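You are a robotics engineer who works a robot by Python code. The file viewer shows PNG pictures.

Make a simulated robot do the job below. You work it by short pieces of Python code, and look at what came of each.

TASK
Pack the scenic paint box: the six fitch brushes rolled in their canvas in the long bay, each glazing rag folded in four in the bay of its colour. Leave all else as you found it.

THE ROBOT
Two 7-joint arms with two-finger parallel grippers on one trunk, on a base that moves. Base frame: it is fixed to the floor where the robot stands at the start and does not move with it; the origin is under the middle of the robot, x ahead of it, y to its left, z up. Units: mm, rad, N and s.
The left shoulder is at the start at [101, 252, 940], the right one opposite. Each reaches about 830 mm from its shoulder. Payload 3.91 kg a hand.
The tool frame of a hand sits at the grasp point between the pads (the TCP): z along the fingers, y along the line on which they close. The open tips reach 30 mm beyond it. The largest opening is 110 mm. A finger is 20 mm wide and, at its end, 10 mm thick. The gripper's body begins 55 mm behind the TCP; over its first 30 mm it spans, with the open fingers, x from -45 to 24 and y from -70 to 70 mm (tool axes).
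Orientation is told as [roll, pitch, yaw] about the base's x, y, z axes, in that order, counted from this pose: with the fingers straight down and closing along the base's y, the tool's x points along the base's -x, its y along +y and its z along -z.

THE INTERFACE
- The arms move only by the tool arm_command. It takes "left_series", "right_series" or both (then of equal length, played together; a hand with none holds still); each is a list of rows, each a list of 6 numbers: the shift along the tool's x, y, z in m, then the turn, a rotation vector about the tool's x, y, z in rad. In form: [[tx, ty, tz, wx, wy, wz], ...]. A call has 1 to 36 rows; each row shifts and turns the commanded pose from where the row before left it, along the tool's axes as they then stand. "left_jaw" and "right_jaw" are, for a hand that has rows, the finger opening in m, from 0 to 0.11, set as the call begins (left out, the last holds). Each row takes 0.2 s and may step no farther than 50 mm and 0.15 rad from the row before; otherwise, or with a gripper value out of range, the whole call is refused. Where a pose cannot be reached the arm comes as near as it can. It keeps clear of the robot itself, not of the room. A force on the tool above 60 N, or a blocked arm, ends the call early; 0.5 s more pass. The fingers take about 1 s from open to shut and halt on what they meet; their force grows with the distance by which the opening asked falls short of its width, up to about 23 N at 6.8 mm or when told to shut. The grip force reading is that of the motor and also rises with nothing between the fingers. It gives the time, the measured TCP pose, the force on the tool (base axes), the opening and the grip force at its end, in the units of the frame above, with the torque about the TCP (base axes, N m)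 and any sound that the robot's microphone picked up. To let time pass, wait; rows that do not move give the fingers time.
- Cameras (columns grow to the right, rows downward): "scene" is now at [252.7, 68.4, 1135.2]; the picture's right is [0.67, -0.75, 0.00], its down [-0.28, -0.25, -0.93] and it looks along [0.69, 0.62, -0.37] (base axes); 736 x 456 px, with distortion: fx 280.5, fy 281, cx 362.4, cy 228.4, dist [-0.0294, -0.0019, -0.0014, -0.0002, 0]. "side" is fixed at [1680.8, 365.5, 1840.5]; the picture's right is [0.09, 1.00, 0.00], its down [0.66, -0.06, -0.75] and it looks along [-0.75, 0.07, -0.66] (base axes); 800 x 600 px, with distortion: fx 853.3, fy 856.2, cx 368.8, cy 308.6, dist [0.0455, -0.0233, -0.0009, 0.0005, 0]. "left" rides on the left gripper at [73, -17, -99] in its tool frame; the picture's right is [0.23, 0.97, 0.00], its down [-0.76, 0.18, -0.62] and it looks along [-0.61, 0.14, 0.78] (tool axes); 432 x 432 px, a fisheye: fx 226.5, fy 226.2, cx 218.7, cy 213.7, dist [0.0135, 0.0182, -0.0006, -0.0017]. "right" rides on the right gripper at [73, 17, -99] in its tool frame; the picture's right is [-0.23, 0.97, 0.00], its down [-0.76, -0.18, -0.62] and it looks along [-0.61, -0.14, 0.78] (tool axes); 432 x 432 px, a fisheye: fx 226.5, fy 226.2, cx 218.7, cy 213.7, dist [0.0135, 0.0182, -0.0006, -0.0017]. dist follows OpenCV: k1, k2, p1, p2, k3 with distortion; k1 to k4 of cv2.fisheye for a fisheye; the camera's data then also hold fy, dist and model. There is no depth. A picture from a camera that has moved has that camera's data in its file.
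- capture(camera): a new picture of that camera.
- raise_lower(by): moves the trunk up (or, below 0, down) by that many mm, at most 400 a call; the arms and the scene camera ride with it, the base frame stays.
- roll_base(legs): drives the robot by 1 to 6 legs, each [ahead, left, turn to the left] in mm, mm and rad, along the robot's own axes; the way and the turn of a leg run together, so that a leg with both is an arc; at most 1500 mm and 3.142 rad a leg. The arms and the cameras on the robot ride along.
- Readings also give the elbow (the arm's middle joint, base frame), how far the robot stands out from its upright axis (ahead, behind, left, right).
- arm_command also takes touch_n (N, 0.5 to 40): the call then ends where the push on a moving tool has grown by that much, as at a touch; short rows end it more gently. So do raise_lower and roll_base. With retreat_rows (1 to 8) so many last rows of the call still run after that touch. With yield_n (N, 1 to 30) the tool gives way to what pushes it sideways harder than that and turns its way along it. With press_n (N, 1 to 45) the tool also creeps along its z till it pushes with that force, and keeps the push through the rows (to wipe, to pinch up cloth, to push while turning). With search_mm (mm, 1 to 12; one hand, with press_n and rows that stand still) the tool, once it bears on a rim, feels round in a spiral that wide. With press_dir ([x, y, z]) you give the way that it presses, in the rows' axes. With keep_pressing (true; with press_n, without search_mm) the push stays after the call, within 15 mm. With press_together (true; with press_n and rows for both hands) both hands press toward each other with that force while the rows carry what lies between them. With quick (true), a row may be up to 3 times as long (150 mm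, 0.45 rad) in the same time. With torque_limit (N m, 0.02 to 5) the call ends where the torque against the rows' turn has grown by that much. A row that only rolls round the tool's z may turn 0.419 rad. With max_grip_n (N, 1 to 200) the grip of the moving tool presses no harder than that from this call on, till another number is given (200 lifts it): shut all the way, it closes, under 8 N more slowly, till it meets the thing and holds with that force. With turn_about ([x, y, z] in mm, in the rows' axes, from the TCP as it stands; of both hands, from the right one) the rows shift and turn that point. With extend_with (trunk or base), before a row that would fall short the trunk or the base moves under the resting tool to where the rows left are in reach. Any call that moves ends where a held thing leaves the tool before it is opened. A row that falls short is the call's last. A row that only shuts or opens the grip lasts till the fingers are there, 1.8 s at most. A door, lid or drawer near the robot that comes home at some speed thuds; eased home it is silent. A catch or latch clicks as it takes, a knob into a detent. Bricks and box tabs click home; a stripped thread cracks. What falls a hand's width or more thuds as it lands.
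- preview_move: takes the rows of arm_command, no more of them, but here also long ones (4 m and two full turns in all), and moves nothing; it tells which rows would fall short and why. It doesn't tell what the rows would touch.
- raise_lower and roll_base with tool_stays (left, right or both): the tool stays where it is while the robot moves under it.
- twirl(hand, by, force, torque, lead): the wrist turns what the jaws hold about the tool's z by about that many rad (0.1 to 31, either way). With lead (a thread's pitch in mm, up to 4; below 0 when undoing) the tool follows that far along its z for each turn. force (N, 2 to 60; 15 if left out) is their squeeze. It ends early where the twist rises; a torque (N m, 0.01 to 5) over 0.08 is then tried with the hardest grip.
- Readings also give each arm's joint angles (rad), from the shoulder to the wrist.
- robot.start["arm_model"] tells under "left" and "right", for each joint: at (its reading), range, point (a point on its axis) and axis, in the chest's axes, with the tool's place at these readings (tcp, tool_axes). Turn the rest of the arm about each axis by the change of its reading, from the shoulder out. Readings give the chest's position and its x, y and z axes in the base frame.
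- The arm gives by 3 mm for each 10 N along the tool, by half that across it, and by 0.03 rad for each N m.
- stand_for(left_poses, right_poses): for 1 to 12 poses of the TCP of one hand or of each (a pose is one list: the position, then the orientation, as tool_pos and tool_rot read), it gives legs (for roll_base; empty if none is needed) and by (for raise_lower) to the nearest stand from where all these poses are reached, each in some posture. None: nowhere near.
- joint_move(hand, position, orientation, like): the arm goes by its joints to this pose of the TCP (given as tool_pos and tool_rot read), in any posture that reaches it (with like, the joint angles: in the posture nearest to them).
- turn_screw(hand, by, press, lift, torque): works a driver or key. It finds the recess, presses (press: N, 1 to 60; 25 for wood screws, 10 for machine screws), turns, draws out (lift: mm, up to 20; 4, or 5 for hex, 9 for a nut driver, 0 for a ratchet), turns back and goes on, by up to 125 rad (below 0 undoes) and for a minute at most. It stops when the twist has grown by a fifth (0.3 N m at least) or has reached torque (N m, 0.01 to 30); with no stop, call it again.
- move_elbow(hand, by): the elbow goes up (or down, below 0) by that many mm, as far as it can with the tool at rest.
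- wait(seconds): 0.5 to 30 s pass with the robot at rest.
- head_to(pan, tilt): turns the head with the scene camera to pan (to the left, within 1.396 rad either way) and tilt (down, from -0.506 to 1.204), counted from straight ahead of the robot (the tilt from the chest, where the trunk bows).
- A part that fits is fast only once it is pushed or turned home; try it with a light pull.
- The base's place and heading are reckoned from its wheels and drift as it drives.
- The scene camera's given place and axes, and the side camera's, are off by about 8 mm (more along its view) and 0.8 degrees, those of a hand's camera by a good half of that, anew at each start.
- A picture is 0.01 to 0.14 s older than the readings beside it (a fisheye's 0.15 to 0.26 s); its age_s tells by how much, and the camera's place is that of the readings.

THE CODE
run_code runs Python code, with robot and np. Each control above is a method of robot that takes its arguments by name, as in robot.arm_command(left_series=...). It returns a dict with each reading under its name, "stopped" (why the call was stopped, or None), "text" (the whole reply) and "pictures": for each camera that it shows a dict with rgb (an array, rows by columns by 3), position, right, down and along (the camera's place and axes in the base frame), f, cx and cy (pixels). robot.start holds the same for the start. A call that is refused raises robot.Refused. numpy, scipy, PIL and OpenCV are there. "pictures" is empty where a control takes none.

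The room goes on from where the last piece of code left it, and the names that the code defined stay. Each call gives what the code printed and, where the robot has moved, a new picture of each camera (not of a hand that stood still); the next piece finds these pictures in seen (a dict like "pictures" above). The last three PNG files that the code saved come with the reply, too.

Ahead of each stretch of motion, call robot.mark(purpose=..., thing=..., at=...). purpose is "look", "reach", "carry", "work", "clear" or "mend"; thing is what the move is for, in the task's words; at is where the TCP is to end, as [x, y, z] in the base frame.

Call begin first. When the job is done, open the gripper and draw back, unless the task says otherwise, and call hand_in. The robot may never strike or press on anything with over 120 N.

Request:
begin()

```text
The code runs in /workdir/runs/start0.
time: 0.0
left_tool_pos: [371.7, 383.2, 1094.5]
left_tool_rot: [0.001, -0.001, -0.001]
left_contact_force: [0.4, 0.1, 0.4]
left_torque: [0.05, 0.02, 0.02]
left_grip_width: 110.0
left_grasp_force: 0.1
left_joint angles: [0.723, 2.227, 0.571, 1.752, 2.386, -1.923, 0.522]
left_elbow: [116.9, 504.0, 1154.0]
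right_tool_pos: [431.7, 7.5, 1106.7]
right_tool_rot: [0.0, 0.001, 0.0]
right_contact_force: [0.3, 0.4, -0.1]
right_torque: [0.01, 0.01, 0.01]
right_grip_width: 110.0
right_grasp_force: 0.0
right_joint angles: [2.909, 0.096, -1.316, 1.271, 2.162, -2.011, 1.398]
right_elbow: [361.2, -255.8, 1151.2]
trunk travel left (down, up): [-200.0, 314.0]
robot x, y, heading: [2.8, -2.0, 0.001]
stands out: [478.0, 324.0, 586.0, 327.0]
chest position: [86.0, -0.0, 953.0]
chest axes: [[0.7774, 0.0, -0.629], [0.0, 1.0, 0.0], [0.629, 0.0, 0.7774]]
head pan, tilt: [0.73, 0.379]
at 0 s; pictures: scene, right, left, side
```

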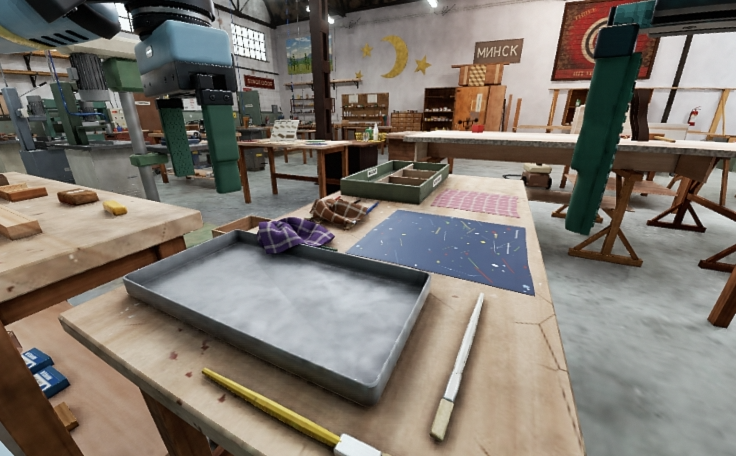

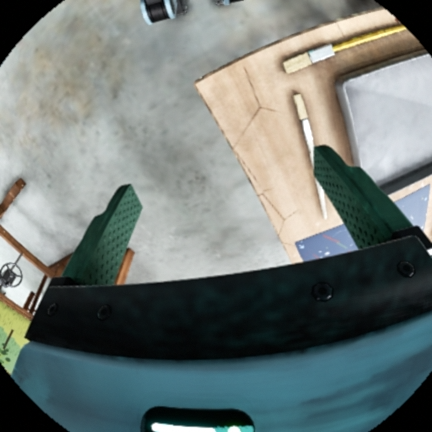

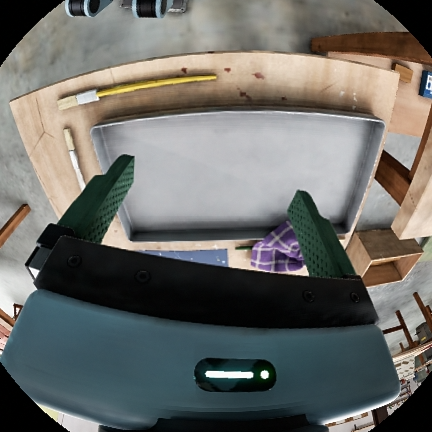

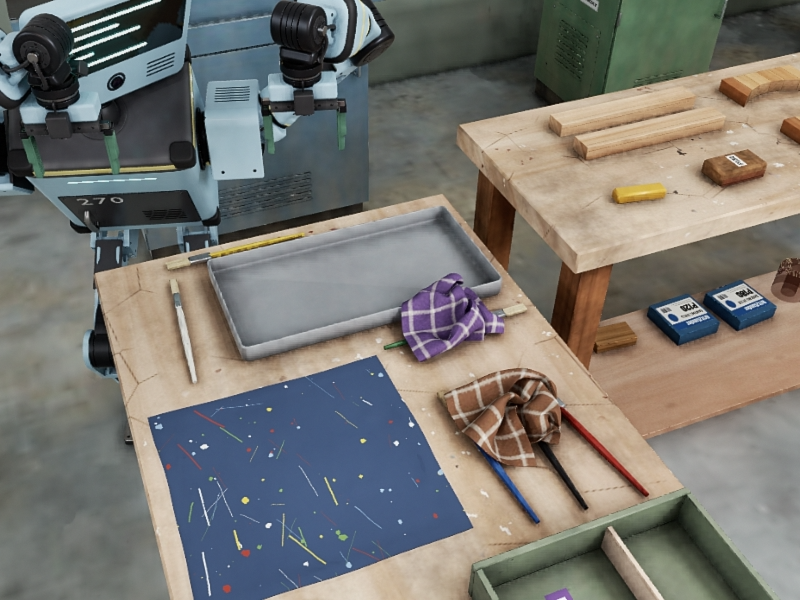

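```python
import cv2, json
from PIL import Image
print(robot.start.keys())
P=robot.start['pictures']
for k,v in P.items():
    print(k,{a:(b if a!='rgb' else b.shape) for a,b in v.items()})
print(robot.start['arm_model'])
def save(p,name,crop=None,s=2):
    im=Image.fromarray(p['rgb'] if isinstance(p,dict) else p)
    if crop: im=im.crop(crop)
    im=im.resize((int(im.width*s),int(im.height*s)),Image.LANCZOS); im.save(name)
save(P['scene'],'a.png',(200,120,560,320),4)
save(P['side'],'b.png',None,2)
```

```text
dict_keys(['stopped', 'text', 'time', 'left_tool_pos', 'left_tool_rot', 'left_contact_force', 'left_torque', 'left_grip_width', 'left_grasp_force', 'left_joint angles', 'left_elbow', 'right_tool_pos', 'right_tool_rot', 'right_contact_force', 'right_torque', 'right_grip_width', 'right_grasp_force', 'right_joint angles', 'right_elbow', 'trunk travel left (down, up)', 'robot x, y, heading', 'stands out', 'chest position', 'chest axes', 'head pan, tilt', 'pictures', 'arm_model'])
scene {'position': array([ 252.7,   68.4, 1135.2]), 'right': array([ 0.667 , -0.7451,  0.    ]), 'down': array([-0.2752, -0.2464, -0.9293]), 'along': array([ 0.6924,  0.6198, -0.3694]), 'f': 280.5, 'cx': 362.4, 'cy': 228.4, 'fy': 281.0, 'dist': array([-0.0294, -0.0019, -0.0014, -0.0002,  0.    ]), 'model': 'radial', 'age_s': 0.049, 'rgb': (456, 736, 3)}
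right {'position': array([ 357.8,   23.1, 1205.5]), 'right': array([ 0.2259,  0.9742, -0.0013]), 'down': array([ 0.7615, -0.1757,  0.6239]), 'along': array([ 0.6076, -0.1419, -0.7815]), 'f': 226.5, 'cx': 218.7, 'cy': 213.7, 'fy': 226.2, 'dist': array([ 0.0135,  0.0182, -0.0006, -0.0017]), 'model': 'fisheye', 'age_s': 0.189, 'rgb': (432, 432, 3)}
left {'position': array([ 297.8,  367.2, 1191.6]), 'right': array([-0.2286,  0.9735, -0.0026]), 'down': array([0.7612, 0.1804, 0.6229]), 'along': array([ 0.6068,  0.1404, -0.7823]), 'f': 226.5, 'cx': 218.7, 'cy': 213.7, 'fy': 226.2, 'dist': array([ 0.0135,  0.0182, -0.0006, -0.0017]), 'model': 'fisheye', 'age_s': 0.207, 'rgb': (432, 432, 3)}
side {'position': array([1680.8,  365.5, 1840.5]), 'right': array([0.0912, 0.9958, 0.    ]), 'down': array([ 0.6605, -0.0605, -0.7484]), 'along': array([-0.7453,  0.0682, -0.6633]), 'f': 853.3, 'cx': 368.8, 'cy': 308.6, 'fy': 856.2, 'dist': array([ 0.0455, -0.0233, -0.0009,  0.0005,  0.    ]), 'model': 'radial', 'age_s': 0.072, 'rgb': (600, 800, 3)}
{'left': {'at': [0.72274, 2.22687, 0.5709, 1.75318, 2.38639, -1.92318, 0.52255], 'range': [[-1.15192, 2.96706], [-0.40143, 2.56563], [-2.56563, 2.56563], [0.03491, 2.51327], [-2.86234, 2.86234], [-2.00713, 2.00713], [-3.00197, 3.00197]], 'point': [[20.0, 182.0, 0.0], [20.0, 252.0, 0.0], [-20.3, 331.1, 45.7], [-103.8, 505.8, 178.6], [-73.0, 481.4, 273.6], [13.7, 383.7, 436.5], [48.3, 383.7, 393.8]], 'axis': [[0.0, -1.0, 0.0], [0.75, 0.0, 0.6614], [0.4035, -0.7924, -0.4576], [0.8463, 0.5133, -0.1427], [-0.4153, 0.4678, -0.7802], [-0.3874, -0.8669, -0.3137], [-0.6292, 0.0, 0.7772]], 'slides': [False, False, False, False, False, False, False], 'tcp': [133.3, 383.7, 288.9], 'tool_axes': [[-0.7772, -0.0008, -0.6292], [-0.0006, 1.0, -0.0004], [0.6292, 0.0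, -0.7772]]}, 'right': {'at': [2.90911, 0.09564, -1.31545, 1.27025, 2.16334, -2.0101, 1.39783], 'range': [[-1.15192, 2.96706], [-0.40143, 2.56563], [-2.56563, 2.56563], [0.03491, 2.51327], [-2.86234, 2.86234], [-2.00713, 2.00713], [-3.00197, 3.00197]], 'point': [[20.0, -182.0, 0.0], [20.0, -252.0, 0.0], [42.9, -261.5, 96.7], [89.6, -254.9, 326.8], [83.8, -178.5, 395.3], [53.2, 7.7, 484.8], [87.8, 7.7, 442.1]], 'axis': [[0.0, -1.0, 0.0], [0.9731, 0.0, -0.2304], [0.2294, -0.0955, 0.9686], [-0.9471, -0.2514, 0.1995], [-0.1464, 0.8917, 0.4283], [0.7658, -0.1719, 0.6197], [0.629, -0.0002, -0.7774]], 'slides': [False, False, False, False, False, False, False], 'tcp': [172.7, 7.7, 337.1], 'tool_axes': [[-0.7774, -0.0002, -0.629], [0.0, 1.0, -0.0003], [0.629, -0.0002, -0.7774]]}}
at 0 s; pictures: a.png, b.png
```

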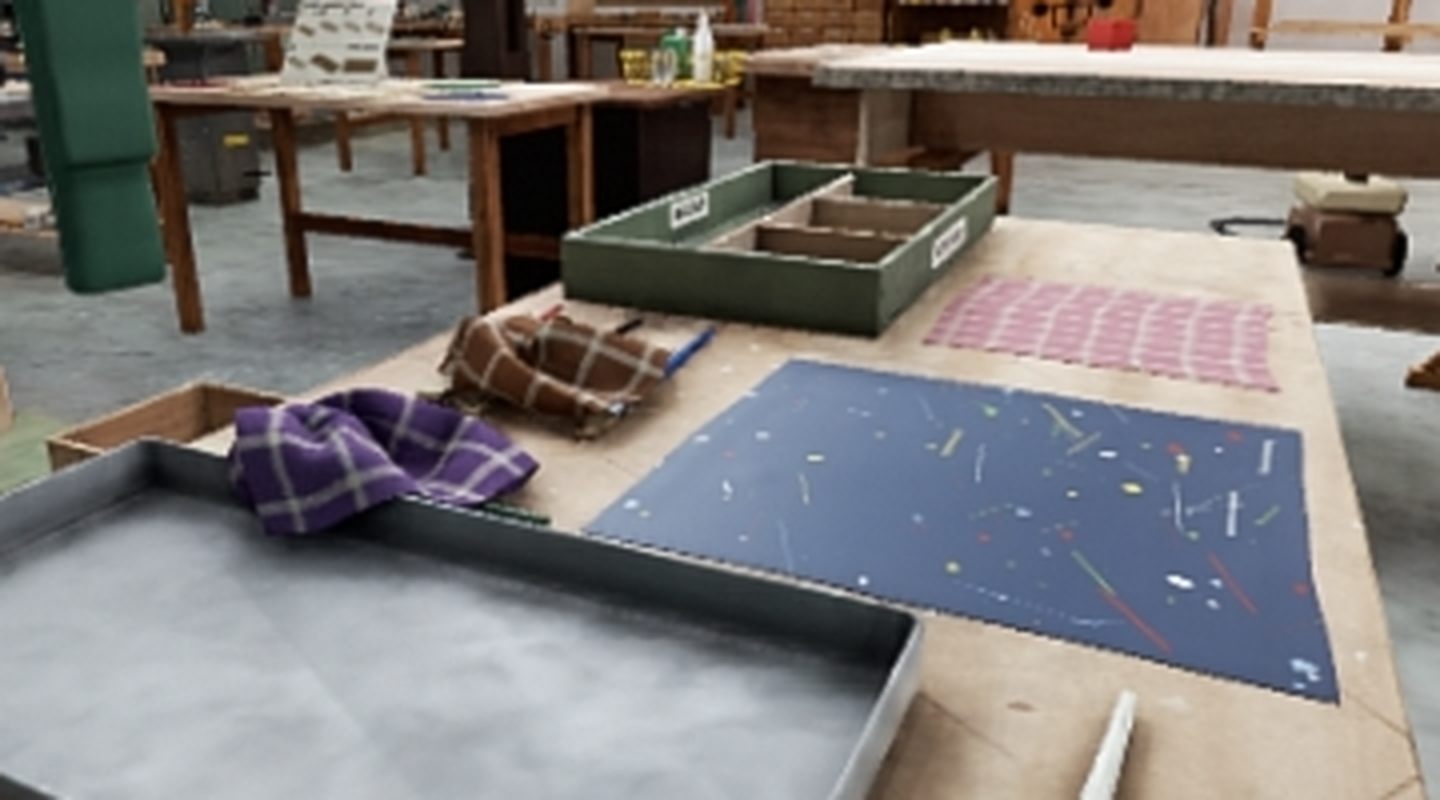

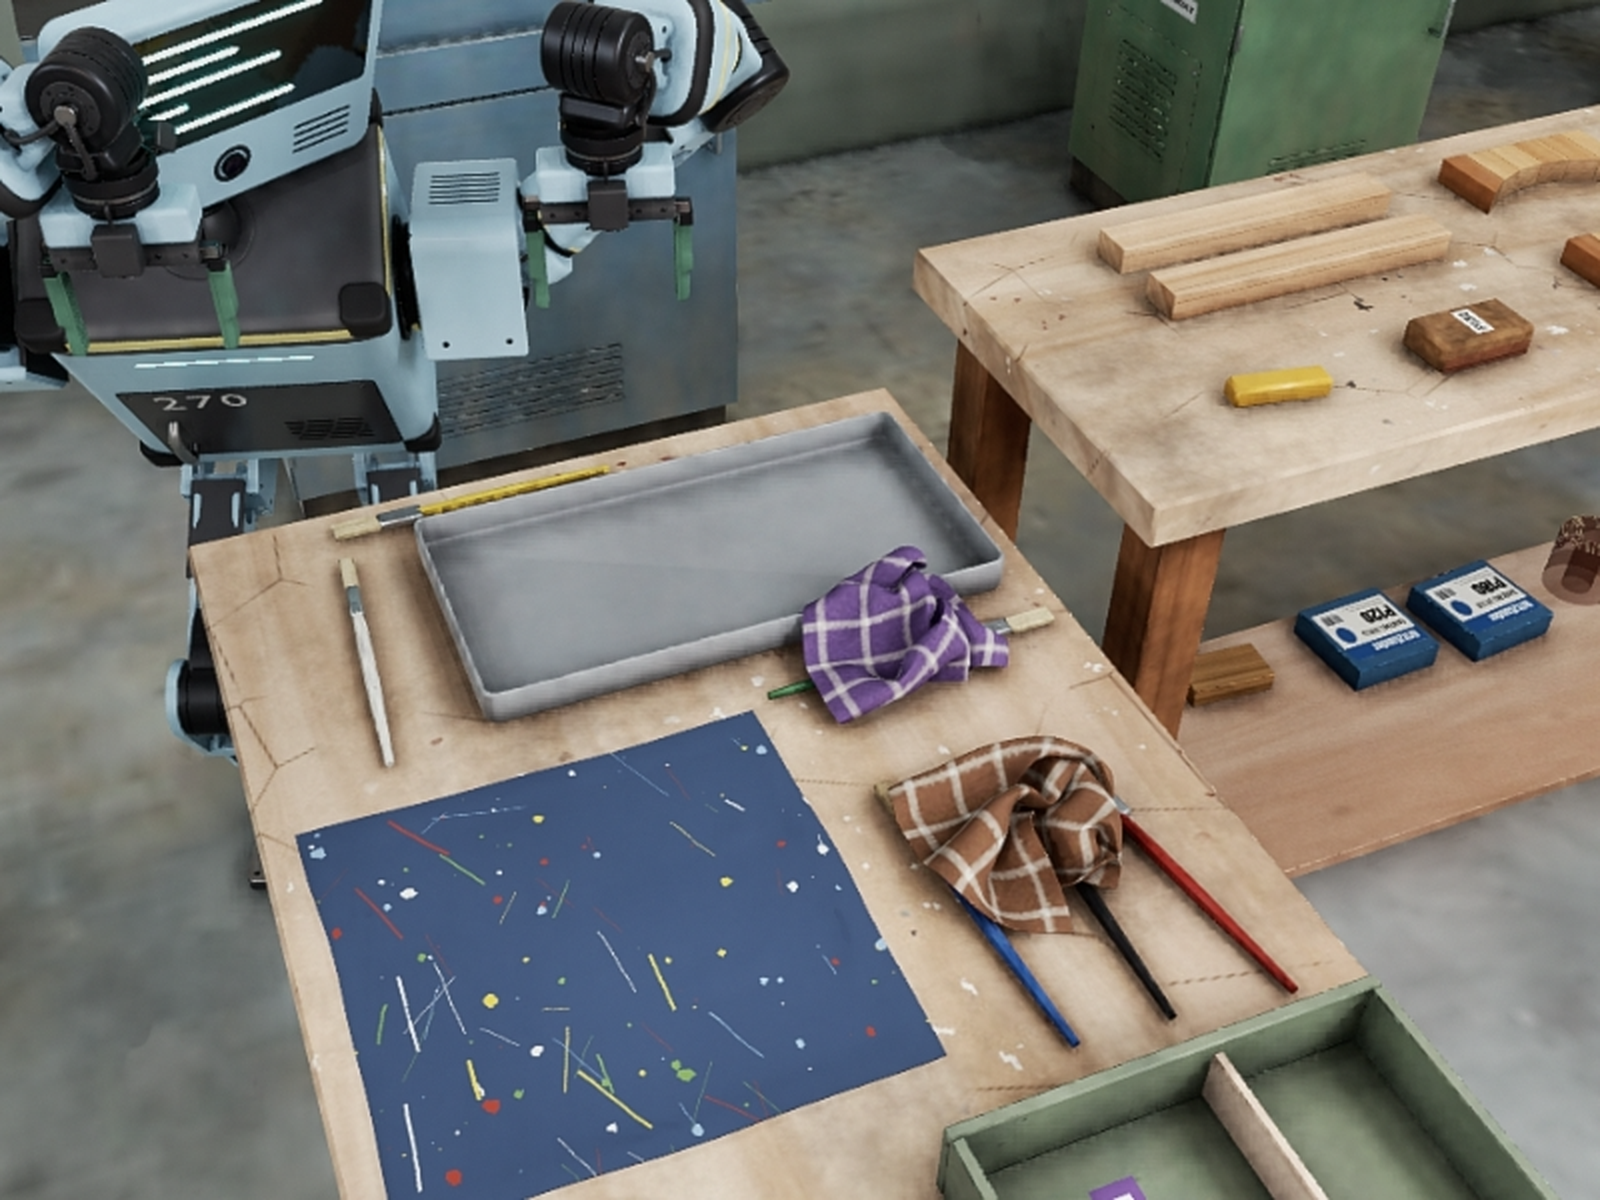

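```python
def Kof(p): return np.array([[p['f'],0,p['cx']],[0,p['fy'],p['cy']],[0,0,1.]])
def Rof(p):
    R=np.array([p['right'],p['down'],p['along']],float)
    u,s,vt=np.linalg.svd(R); return u@vt
def ray(p,uv):
    uv=np.array(uv,float).reshape(-1,1,2)
    if p['model']=='fisheye': n=cv2.fisheye.undistortPoints(uv,Kof(p),np.array(p['dist'],float))
    else: n=cv2.undistortPointsIter(uv,Kof(p),np.array(p['dist'],float),None,None,(3,100,1e-9))
    n=n.reshape(-1,2); d=np.c_[n,np.ones(len(n))]@Rof(p)
    return d/np.linalg.norm(d,axis=1)[:,None]
def onz(p,uv,z):
    d=ray(p,uv); o=np.array(p['position'],float); t=(z-o[2])/d[:,2]
    r=o+d*t[:,None]
    return r[0] if np.ndim(uv)==1 else r
def proj(p,X):
    X=np.array(X,float); one=X.ndim==1
    c=(X.reshape(-1,3)-p['position'])@Rof(p).T
    if p['model']=='fisheye':
        r=np.hypot(c[:,0],c[:,1]); th=np.arctan2(r,c[:,2]); k=p['dist']
        td=th*(1+k[0]*th**2+k[1]*th**4+k[2]*th**6+k[3]*th**8); s=td/np.maximum(r,1e-9)
        uv=np.c_[p['f']*c[:,0]*s+p['cx'],p['fy']*c[:,1]*s+p['cy']]
    else:
        x=c[:,0]/c[:,2];y=c[:,1]/c[:,2];k1,k2,p1,p2,k3=p['dist'];r2=x*x+y*y
        g=1+k1*r2+k2*r2*r2+k3*r2**3
        uv=np.c_[p['f']*(x*g+2*p1*x*y+p2*(r2+2*x*x))+p['cx'],p['fy']*(y*g+p1*(r2+2*y*y)+2*p2*x*y)+p['cy']]
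        uv[(c[:,2]<=0)|(r2>5)]=-1e4
    return uv[0] if one else uv
def tri(obs):
    A=np.zeros((3,3));b=np.zeros(3);L=[]
    for p,uv in obs:
        d=ray(p,uv)[0];o=np.array(p['position'],float);M=np.eye(3)-np.outer(d,d);A+=M;b+=M@o;L.append((M,o))
    X=np.linalg.solve(A,b)
    return X,[round(float(np.linalg.norm(M@(X-o))),1) for M,o in L]
np.set_printoptions(precision=1,suppress=True,linewidth=160)
S=P['scene'];D=P['side'];L=P['left'];Rr=P['right']
print('canvas c1',tri([(S,(534.3,295.5)),(D,(148,417.5))]))
print('canvas c2',tri([(S,(345.5,253)),(D,(376.5,355))]))
print('canvas c3',tri([(S,(397.5,210)),(D,(473,527))]))
print('white tip',tri([(S,(482,293)),(D,(195,382.5))]))
print('table corner',tri([(L,(10,101)),(D,(95,273)),(Rr,(195,82))]))
print('table corner',tri([(L,(397,72)),(D,(442,194)),(S,(59,316))]))
print('box corner',tri([(S,(419.5,186.5)),(D,(472,565))]))
print('box corner',tri([(S,(341,179)),(D,(688,489))]))
print('yellow tip',tri([(S,(203,371)),(D,(304,234.5)),(L,(216,77))]))
print('tray rim',tri([(S,(430,274)),(D,(243,348))]))
```

```text
canvas c1 (array([774.6, 111.4, 837.8]), [5.5, 5.5])
canvas c2 (array([663.5, 478.2, 838.5]), [9.2, 9.2])
canvas c3 (array([1010.5,  577.3,  838.4]), [8.4, 8.4])
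white tip (array([710.4, 181.7, 843.5]), [7.6, 7.6])
table corner (array([391.9, -27.5, 827.9]), [6.4, 5.3, 9.9])
table corner (array([196.8, 657.5, 837.4]), [6.2, 8.0, 13.5])
box corner (array([1107.9,  554.1,  905.4]), [10.1, 10.1])
box corner (array([1018.3,  859.1,  902.8]), [7.6, 7.6])
yellow tip (array([318. , 369.2, 843.7]), [15.1, 11.5, 5.5])
tray rim (array([663.3, 261. , 870.7]), [9.4, 9.4])
at 0 s; pictures: none, as the robot has not moved
```

```python
def ortho(p,x0,x1,y0,y1,z,res=1.0,grid=100,T=None):
    # image: up = +x, left=+y (in frame T)
    xs=np.arange(x1,x0,-res);ys=np.arange(y1,y0,-res)
    X,Y=np.meshgrid(xs,ys,indexing='ij')
    pts=np.c_[X.ravel(),Y.ravel(),np.full(X.size,z)]
    if T is not None: pts=T(pts)
    uv=proj(p,pts).reshape(X.shape+(2,)).astype(np.float32)
    im=cv2.remap(p['rgb'],uv[...,0],uv[...,1],cv2.INTER_CUBIC)
    if grid:
        ov=im.copy()
        for x in np.arange(np.ceil(x0/grid)*grid,x1,grid):
            r=int(round((x1-x)/res));cv2.line(ov,(0,r),(im.shape[1],r),(255,255,0),1)
        for y in np.arange(np.ceil(y0/grid)*grid,y1,grid):
            c=int(round((y1-y)/res));cv2.line(ov,(c,0),(c,im.shape[0]),(255,255,0),1)
        im=cv2.addWeighted(im,0.7,ov,0.3,0)
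        for x in np.arange(np.ceil(x0/grid)*grid,x1,grid):
            r=int(round((x1-x)/res));cv2.putText(im,str(int(x)),(2,r-2),0,0.45,(255,0,0),1)
        for y in np.arange(np.ceil(y0/grid)*grid,y1,grid):
            c=int(round((y1-y)/res));cv2.putText(im,str(int(y)),(c+2,12),0,0.45,(255,0,0),1)
    return im
Image.fromarray(ortho(D,0,1400,-200,1200,836,1.25)).save('a.png')
Image.fromarray(ortho(S,100,2100,-200,1400,836,1.6)).save('b.png')
```

```text
at 0 s; pictures: a.png, b.png
```

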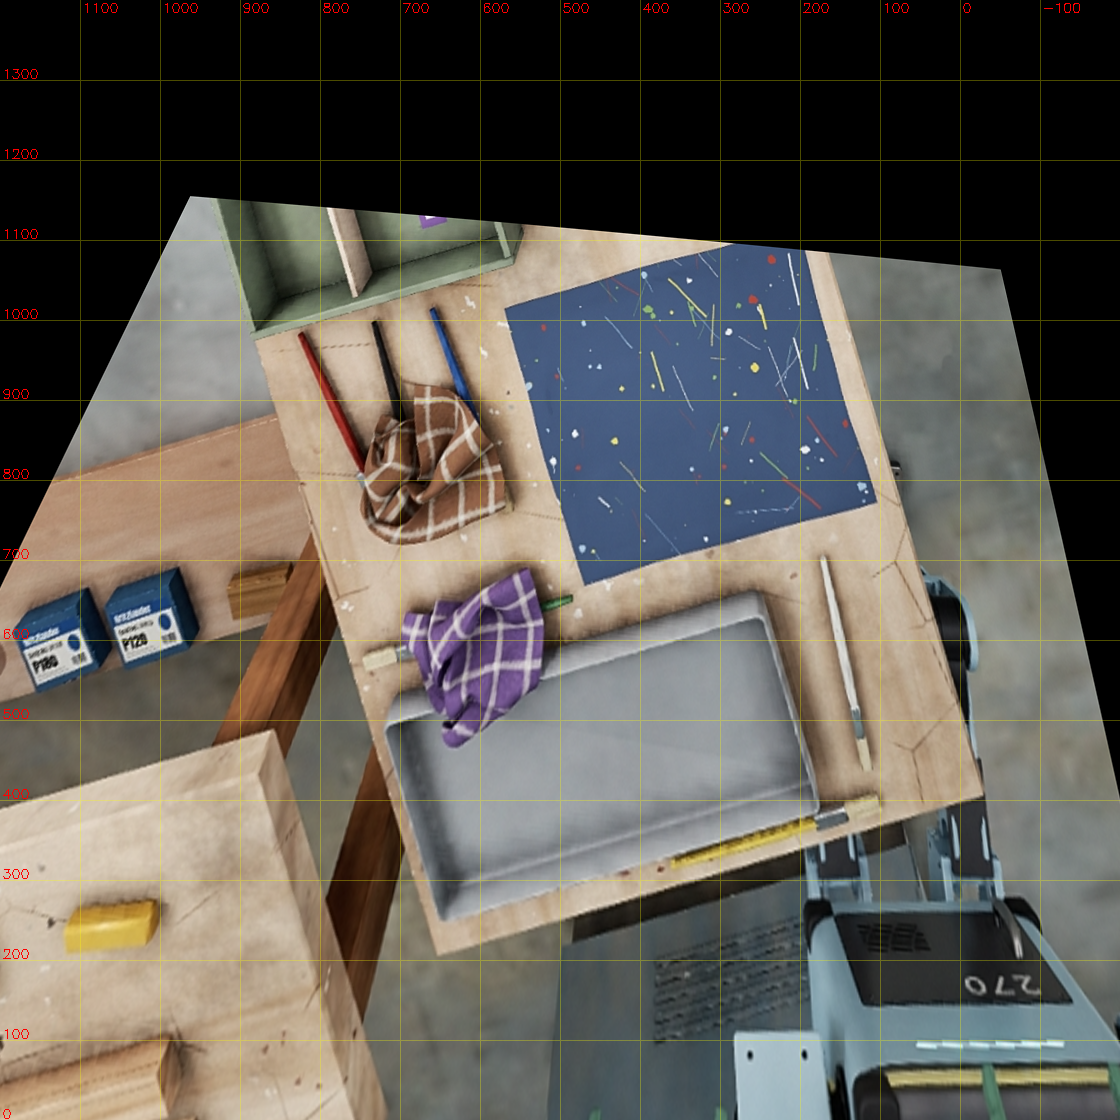

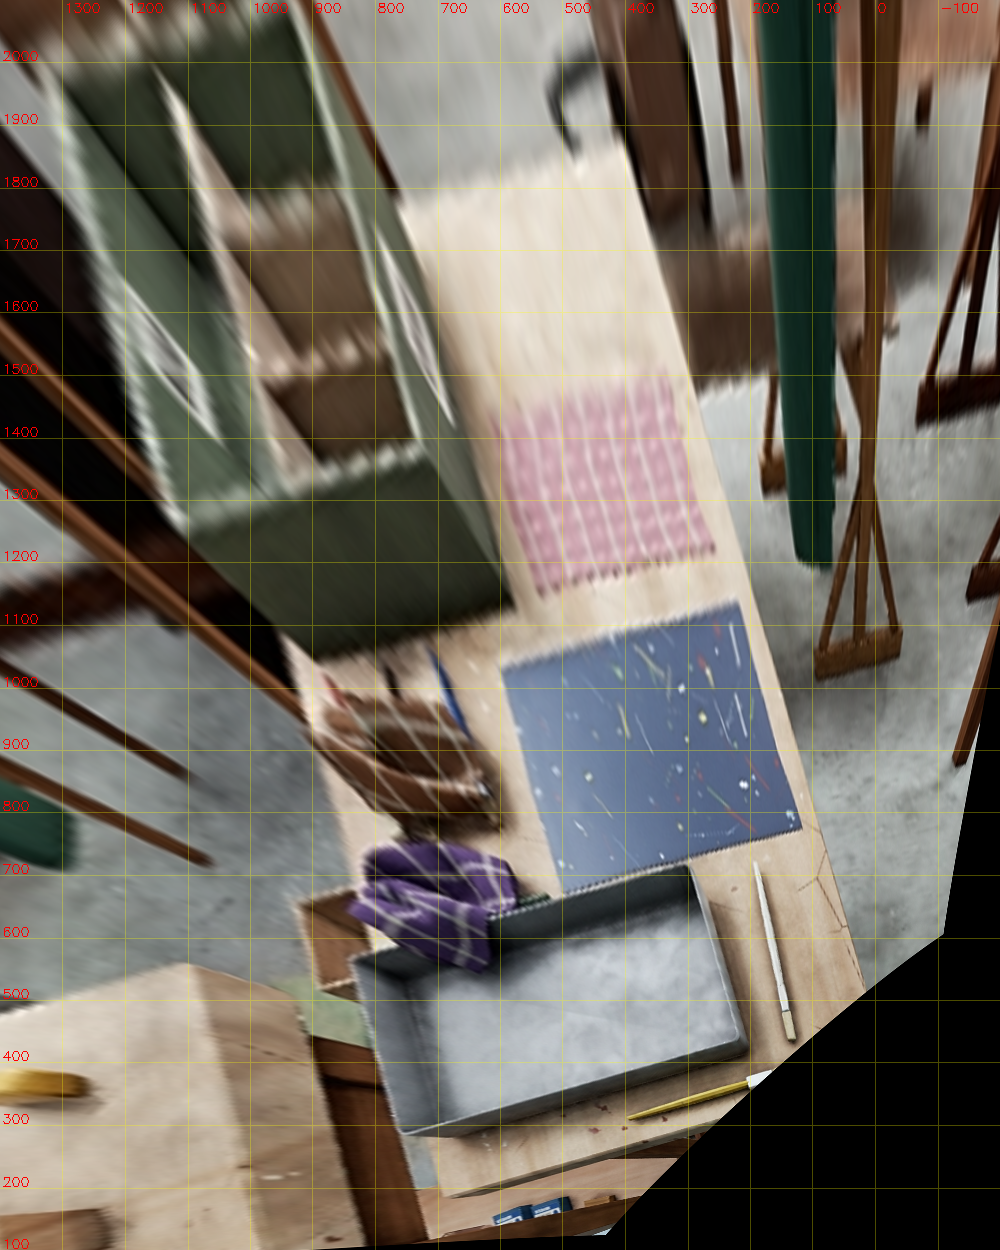

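```python
Image.fromarray(np.hstack([ortho(Rr,-1200,2400,-1600,1600,0,5,500),ortho(S,-1200,2400,-1600,1600,0,5,500)])).save('a.png')
Image.fromarray(ortho(L,-1200,2400,-1600,1600,0,4,500)).save('b.png')
a=onz(D,(95,273),836);b=onz(D,(442,194),836);c=onz(D,(169,600),836);d=onz(D,(686,488),836)
print(a,b,c,d,np.degrees(np.arctan2(*(c-a)[1::-1])),np.degrees(np.arctan2(*(b-a)[1::-1])),np.degrees(np.arctan2(*(d-b)[1::-1])),np.linalg.norm(b-a))
save(L,'c.png',None,3)
```

```text
[407.3 -27.7 836. ] [208.2 653.7 836. ] [1085.7  163.8  836. ] [976.7 884.3 836. ] 15.758689273229693 106.28376304249487 16.703790553623467 709.8601143201996
at 0 s; pictures: a.png, b.png, c.png
```

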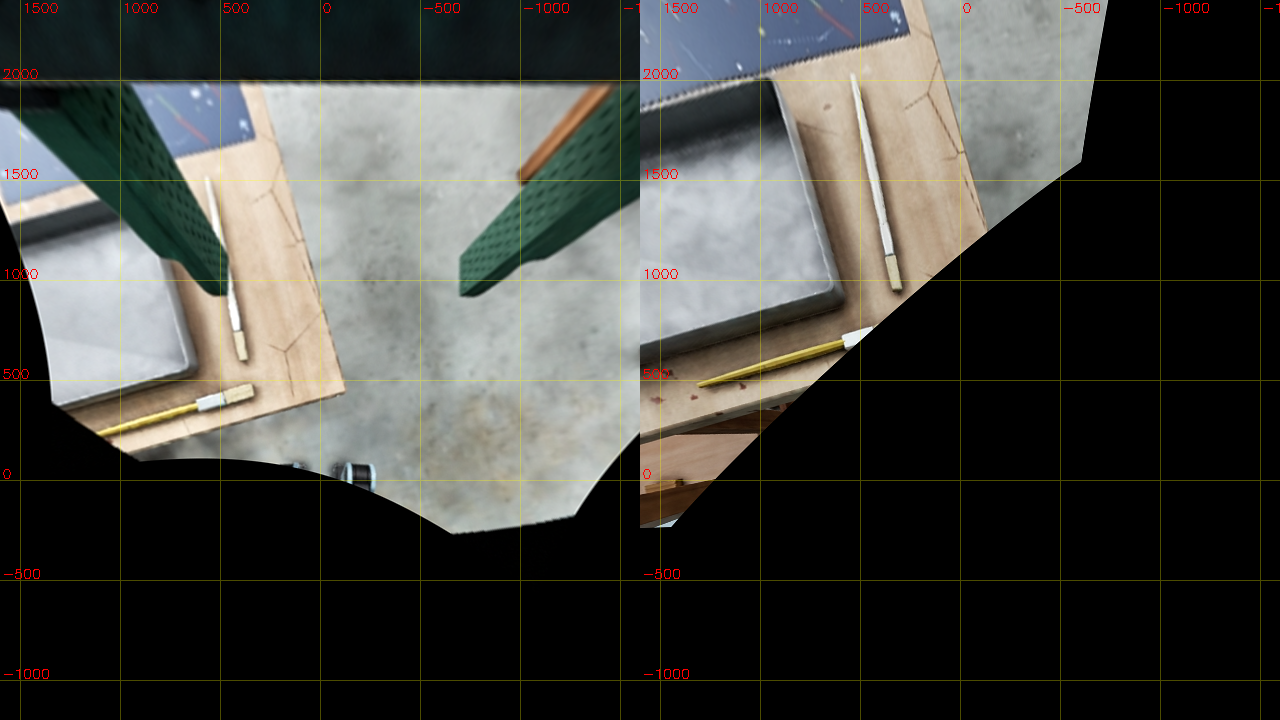

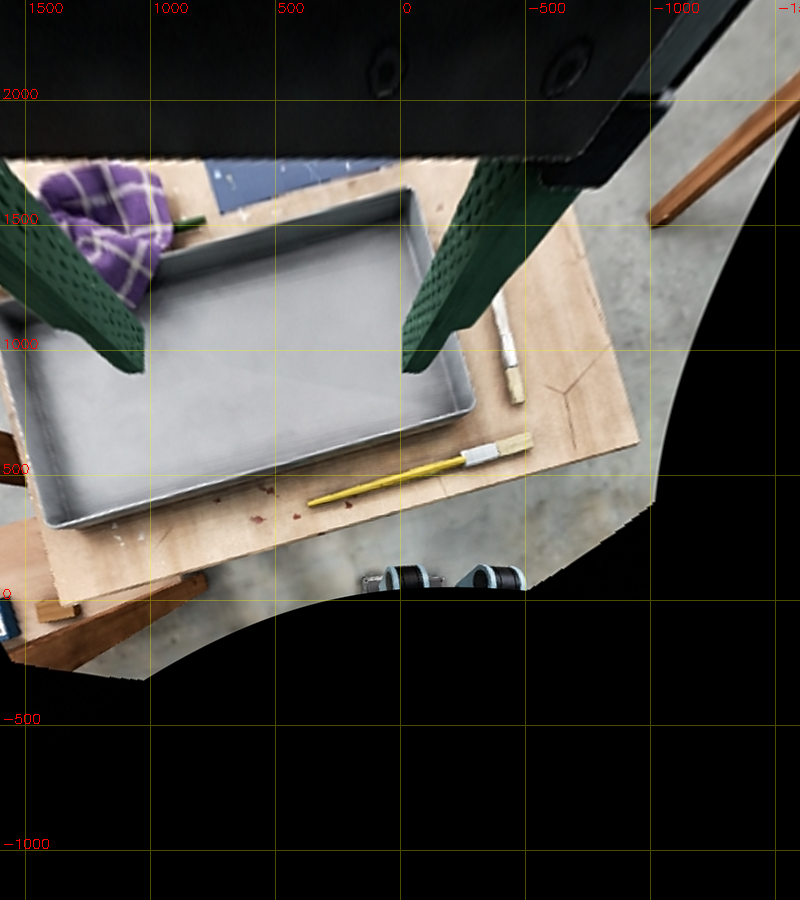

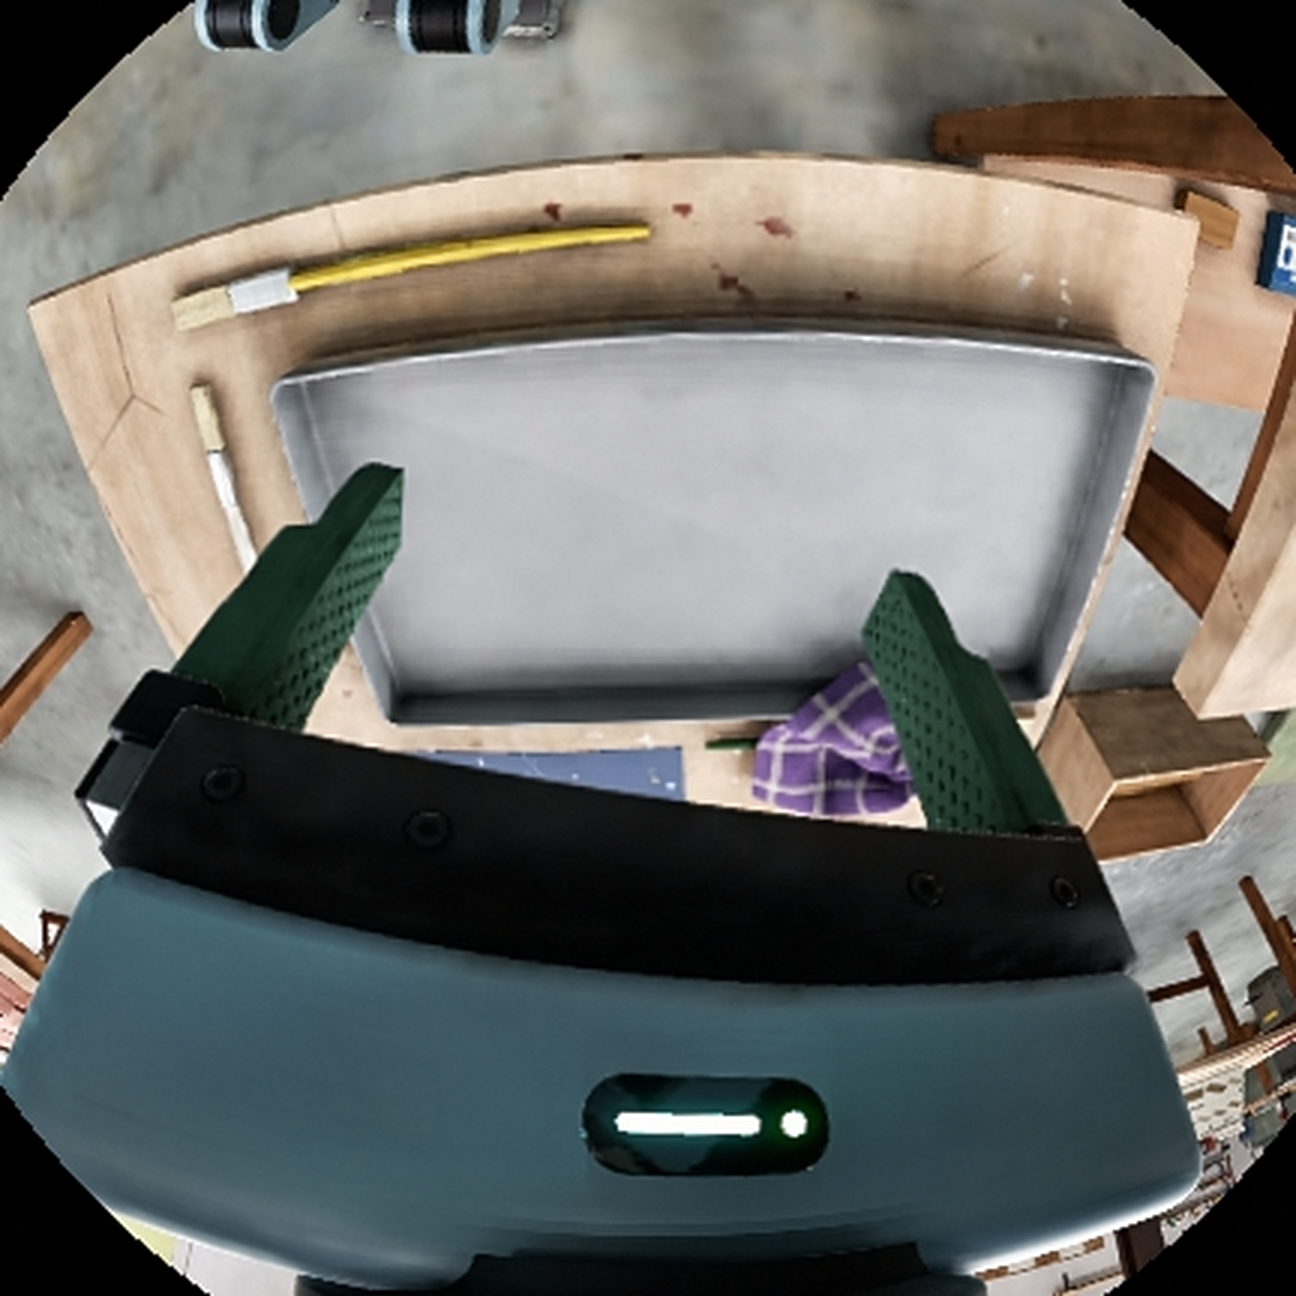

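```python
from scipy.spatial.transform import Rotation as Ro, Slerp
R0=np.diag([-1.,1,-1])
def rpy2R(r): return Ro.from_euler('xyz',r).as_matrix()@R0
def R2rpy(R): return Ro.from_matrix(R@R0).as_euler('xyz')
TA=np.array([404.,-26.,0]);TH=np.radians(16.28);ZT=836.
def Rz(a): return Ro.from_euler('z',a).as_matrix()
def t2b(p): return np.array(p,float)@Rz(TH).T+TA
def b2t(p): return (np.array(p,float)-TA)@Rz(TH)
for nm,p,uv in [('A L',L,(10,101)),('A R',Rr,(195,82)),('A D',D,(95,273)),('B L',L,(399,74)),('B S',S,(59,316)),('B D',D,(442,194))]:
    print(nm,onz(p,uv,836),b2t(onz(p,uv,836)))
def pose_t(u,v,z,yaw=0): return list(t2b([u,v,z]))+[0,0,float(TH+np.pi/2+yaw)]
for lp,rp in [([pose_t(400,40,870),pose_t(400,400,870)],[pose_t(740,40,870),pose_t(740,400,870)]),
              ([pose_t(400,40,870),pose_t(400,620,870)],[pose_t(740,40,870),pose_t(740,640,870)]),
              ([pose_t(900,640,880)],[pose_t(1100,640,880)])]:
    r=robot.stand_for(left_poses=lp,right_poses=rp); print(r['text'] if r else r)
def tortho(p,u0,u1,v0,v1,z=None,res=1.,grid=50):
    # image right=+u, up=+v
    if z is None: z=ZT
    us=np.arange(u0,u1,res);vs=np.arange(v1,v0,-res)
    U,V=np.meshgrid(us,vs)
    uv=proj(p,t2b(np.c_[U.ravel(),V.ravel(),np.full(U.size,z)])).reshape(U.shape+(2,)).astype(np.float32)
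    im=cv2.remap(p['rgb'],uv[...,0],uv[...,1],cv2.INTER_CUBIC)
    if grid:
        ov=im.copy()
        gu=np.arange(np.ceil(u0/grid)*grid,u1,grid);gv=np.arange(np.ceil(v0/grid)*grid,v1,grid)
        for u in gu: c=int(round((u-u0)/res));cv2.line(ov,(c,0),(c,im.shape[0]),(0,255,255),1)
        for v in gv: r=int(round((v1-v)/res));cv2.line(ov,(0,r),(im.shape[1],r),(0,255,255),1)
        im=cv2.addWeighted(im,0.75,ov,0.25,0)
        for u in gu: c=int(round((u-u0)/res));cv2.putText(im,str(int(u)),(c+2,12),0,0.42,(255,0,0),1)
        for v in gv: r=int(round((v1-v)/res));cv2.putText(im,str(int(v)),(2,r-2),0,0.42,(255,0,0),1)
    return im
def sv(im,n): Image.fromarray(im).save(n)
sv(tortho(D,-50,950,-50,760,res=0.7),'a.png')
sv(np.hstack([tortho(L,-50,400,-50,500,843,res=0.7),tortho(Rr,-50,400,-50,500,843,res=0.7)]),'b.png')
```

```text
A L [396.  -23.4 836. ] [ -7.    4.7 836. ]
A R [383.2 -20.8 836. ] [-18.5  10.8 836. ]
A D [407.3 -27.7 836. ] [  2.7  -2.5 836. ]
B L [203.7 661.9 836. ] [  0.5 716.5 836. ]
B S [184.7 681.5 836. ] [-12.1 740.6 836. ]
B D [208.2 653.7 836. ] [  2.6 707.3 836. ]
legs: None
by: None
legs: None
by: None
legs: [[825.0, 1050.0, 0.0], [0.0, 0.0, -0.262]]
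by: 100.0
at 0 s; pictures: scene, side, a.png, b.png
```

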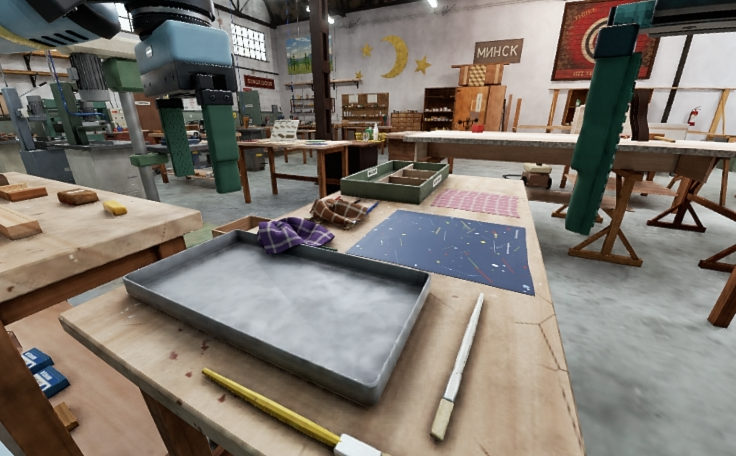

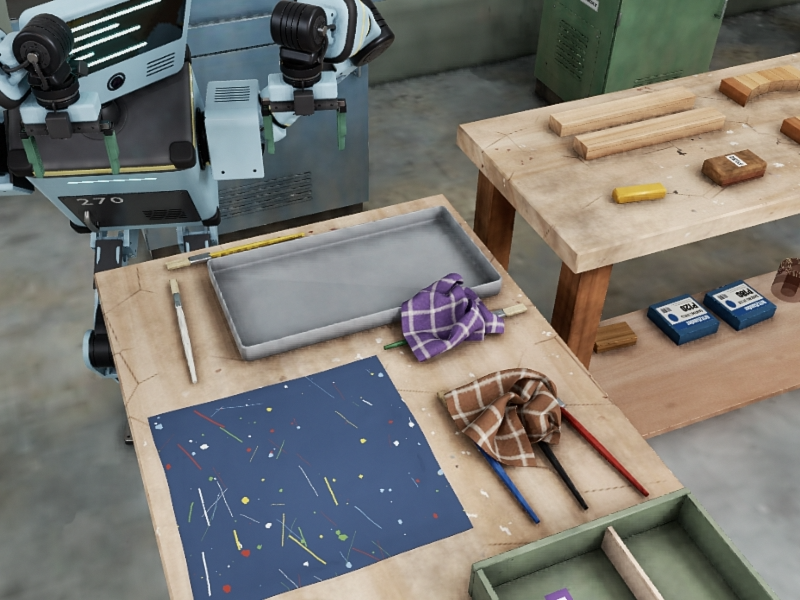

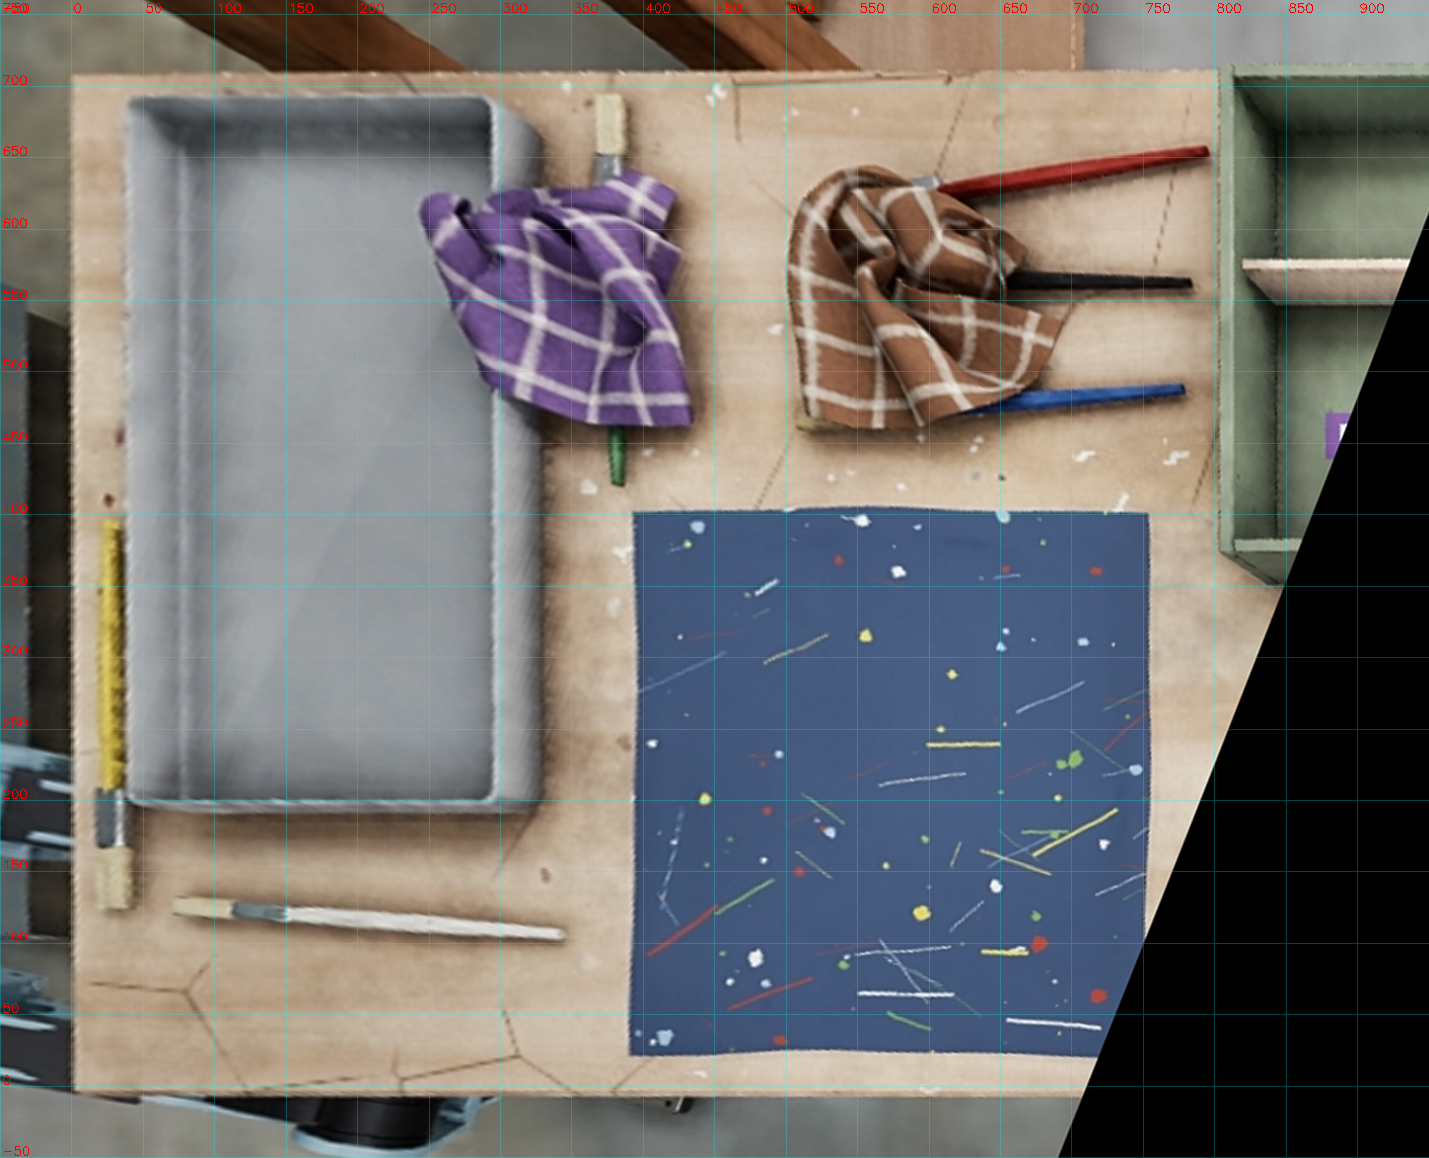

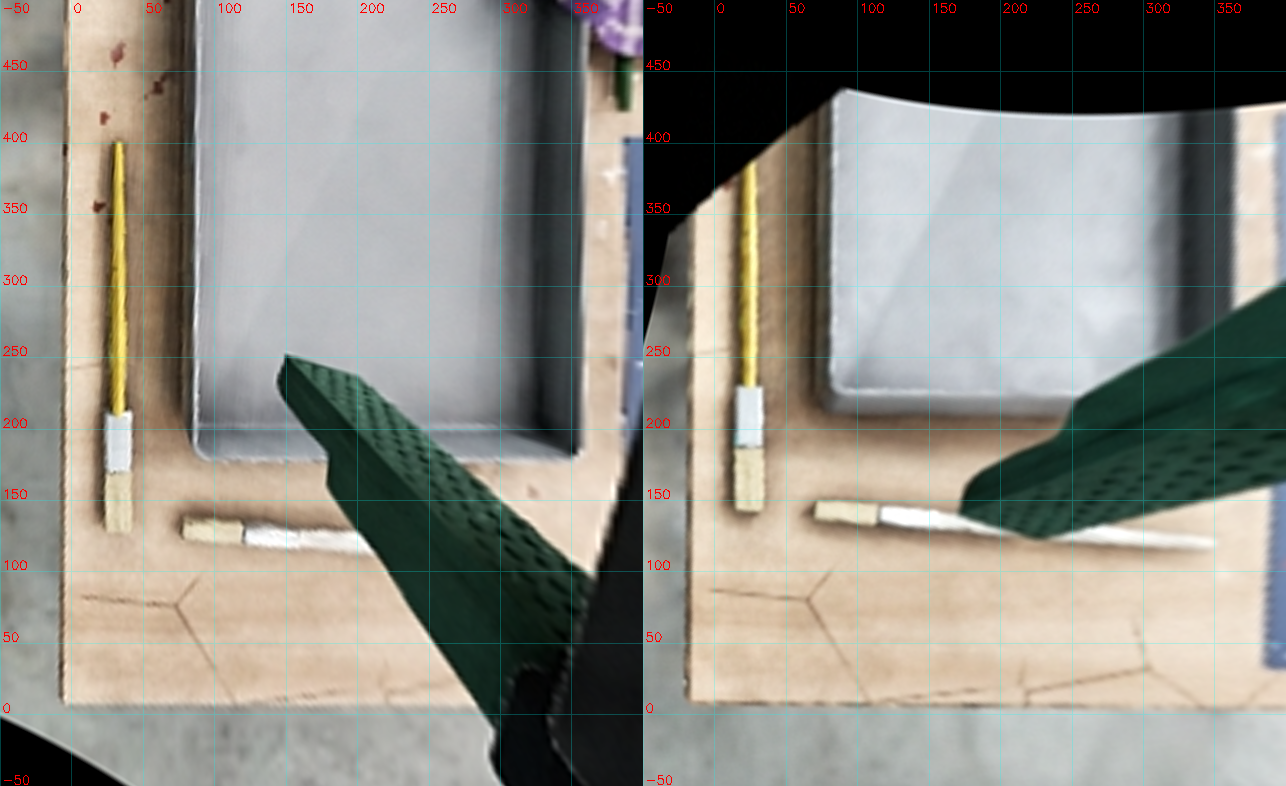

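```python
AM=robot.start['arm_model']
ST=dict(robot.start)
def upd(r):
    for k,v in r.items():
        if k not in('pictures',): ST[k]=v
    return r
def cur(h): return np.array(ST[h+'_tool_pos'],float),rpy2R(ST[h+'_tool_rot'])
def fk_chest(h,q):
    m=AM[h];R=np.eye(3);t=np.zeros(3);pts=[];axs=[]
    for i in range(7):
        a=np.array(m['axis'][i]);a=a/np.linalg.norm(a);p=np.array(m['point'][i])
        pts.append(R@p+t);axs.append(R@a)
        Ri=Ro.from_rotvec(a*(q[i]-m['at'][i])).as_matrix()
        t=R@(p-Ri@p)+t;R=R@Ri
    Rt=np.array(m['tool_axes']).T
    return R@np.array(m['tcp'])+t,R@Rt,np.array(pts),np.array(axs)
def chest(): return np.array(ST['chest position'],float),np.array(ST['chest axes'],float).T
for h in('left','right'):
    p,R,pts,axs=fk_chest(h,ST[h+'_joint angles']);c,C=chest()
    print(C@p+c,R2rpy(C@R),pts@C.T+c)
def rows_from(p0,R0_,poses):
    rows=[];p=p0;R=R0_
    for (p1,R1) in poses:
        rows.append(list(R.T@(p1-p)/1000.)+list(Ro.from_matrix(R.T@R1).as_rotvec()));p,R=p1,R1
    return [[float(x) for x in r] for r in rows]
def Rt(yaw,tilt=0.,about=0.):
    # yaw: relative to facing +v (deg); tilt: lean (deg) about table axis with direction 'about' (deg from u)
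    ax=Rz(TH+np.radians(about))@np.array([1.,0,0])
    return Ro.from_rotvec(ax*np.radians(tilt)).as_matrix()@Rz(TH+np.pi/2+np.radians(yaw))@R0
pl,Rl=cur('left');pr,Rr_=cur('right')
r=robot.preview_move(left_series=rows_from(pl,Rl,[(t2b([31,240,930]),Rt(-180)),(t2b([31,240,868]),Rt(-180))]),right_series=rows_from(pr,Rr_,[(t2b([185,122,930]),Rt(-94.5)),(t2b([185,122,868]),Rt(-94.5))]))
print(r['text'])
```

```text
[ 371.5  383.9 1094.1] [-0. -0.  0.] [[ 101.5  182.   940.4]
 [ 101.5  252.   940.4]
 [  98.9  331.1 1001.3]
 [ 117.6  505.8 1157.2]
 [ 201.3  481.5 1211.7]
 [ 371.1  383.9 1284.1]
 [ 371.2  383.9 1229.1]]
[ 432.5    7.3 1106.2] [-0. -0. -0.] [[ 101.5 -182.   940.4]
 [ 101.5 -252.   940.4]
 [ 180.2 -261.5 1001.2]
 [ 361.2 -255.  1150.7]
 [ 399.8 -178.6 1207.5]
 [ 432.3    7.7 1296.2]
 [ 432.4    7.6 1241.2]]
right hand would fall short: row 1, 2 (row 1: the arm would meet the robot's body; short by 67.0 mm and 0.07 rad; no clear posture reaches the last pose from here; it does with the base 71.0 mm ahead and 71.0 to the left; it does with the tool turned by [0.262, 0.052, 0.0] rad about the base axes; with extend_with the robot looks for a place from which the rows are in reach)
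at 0 s; pictures: scene, side
```

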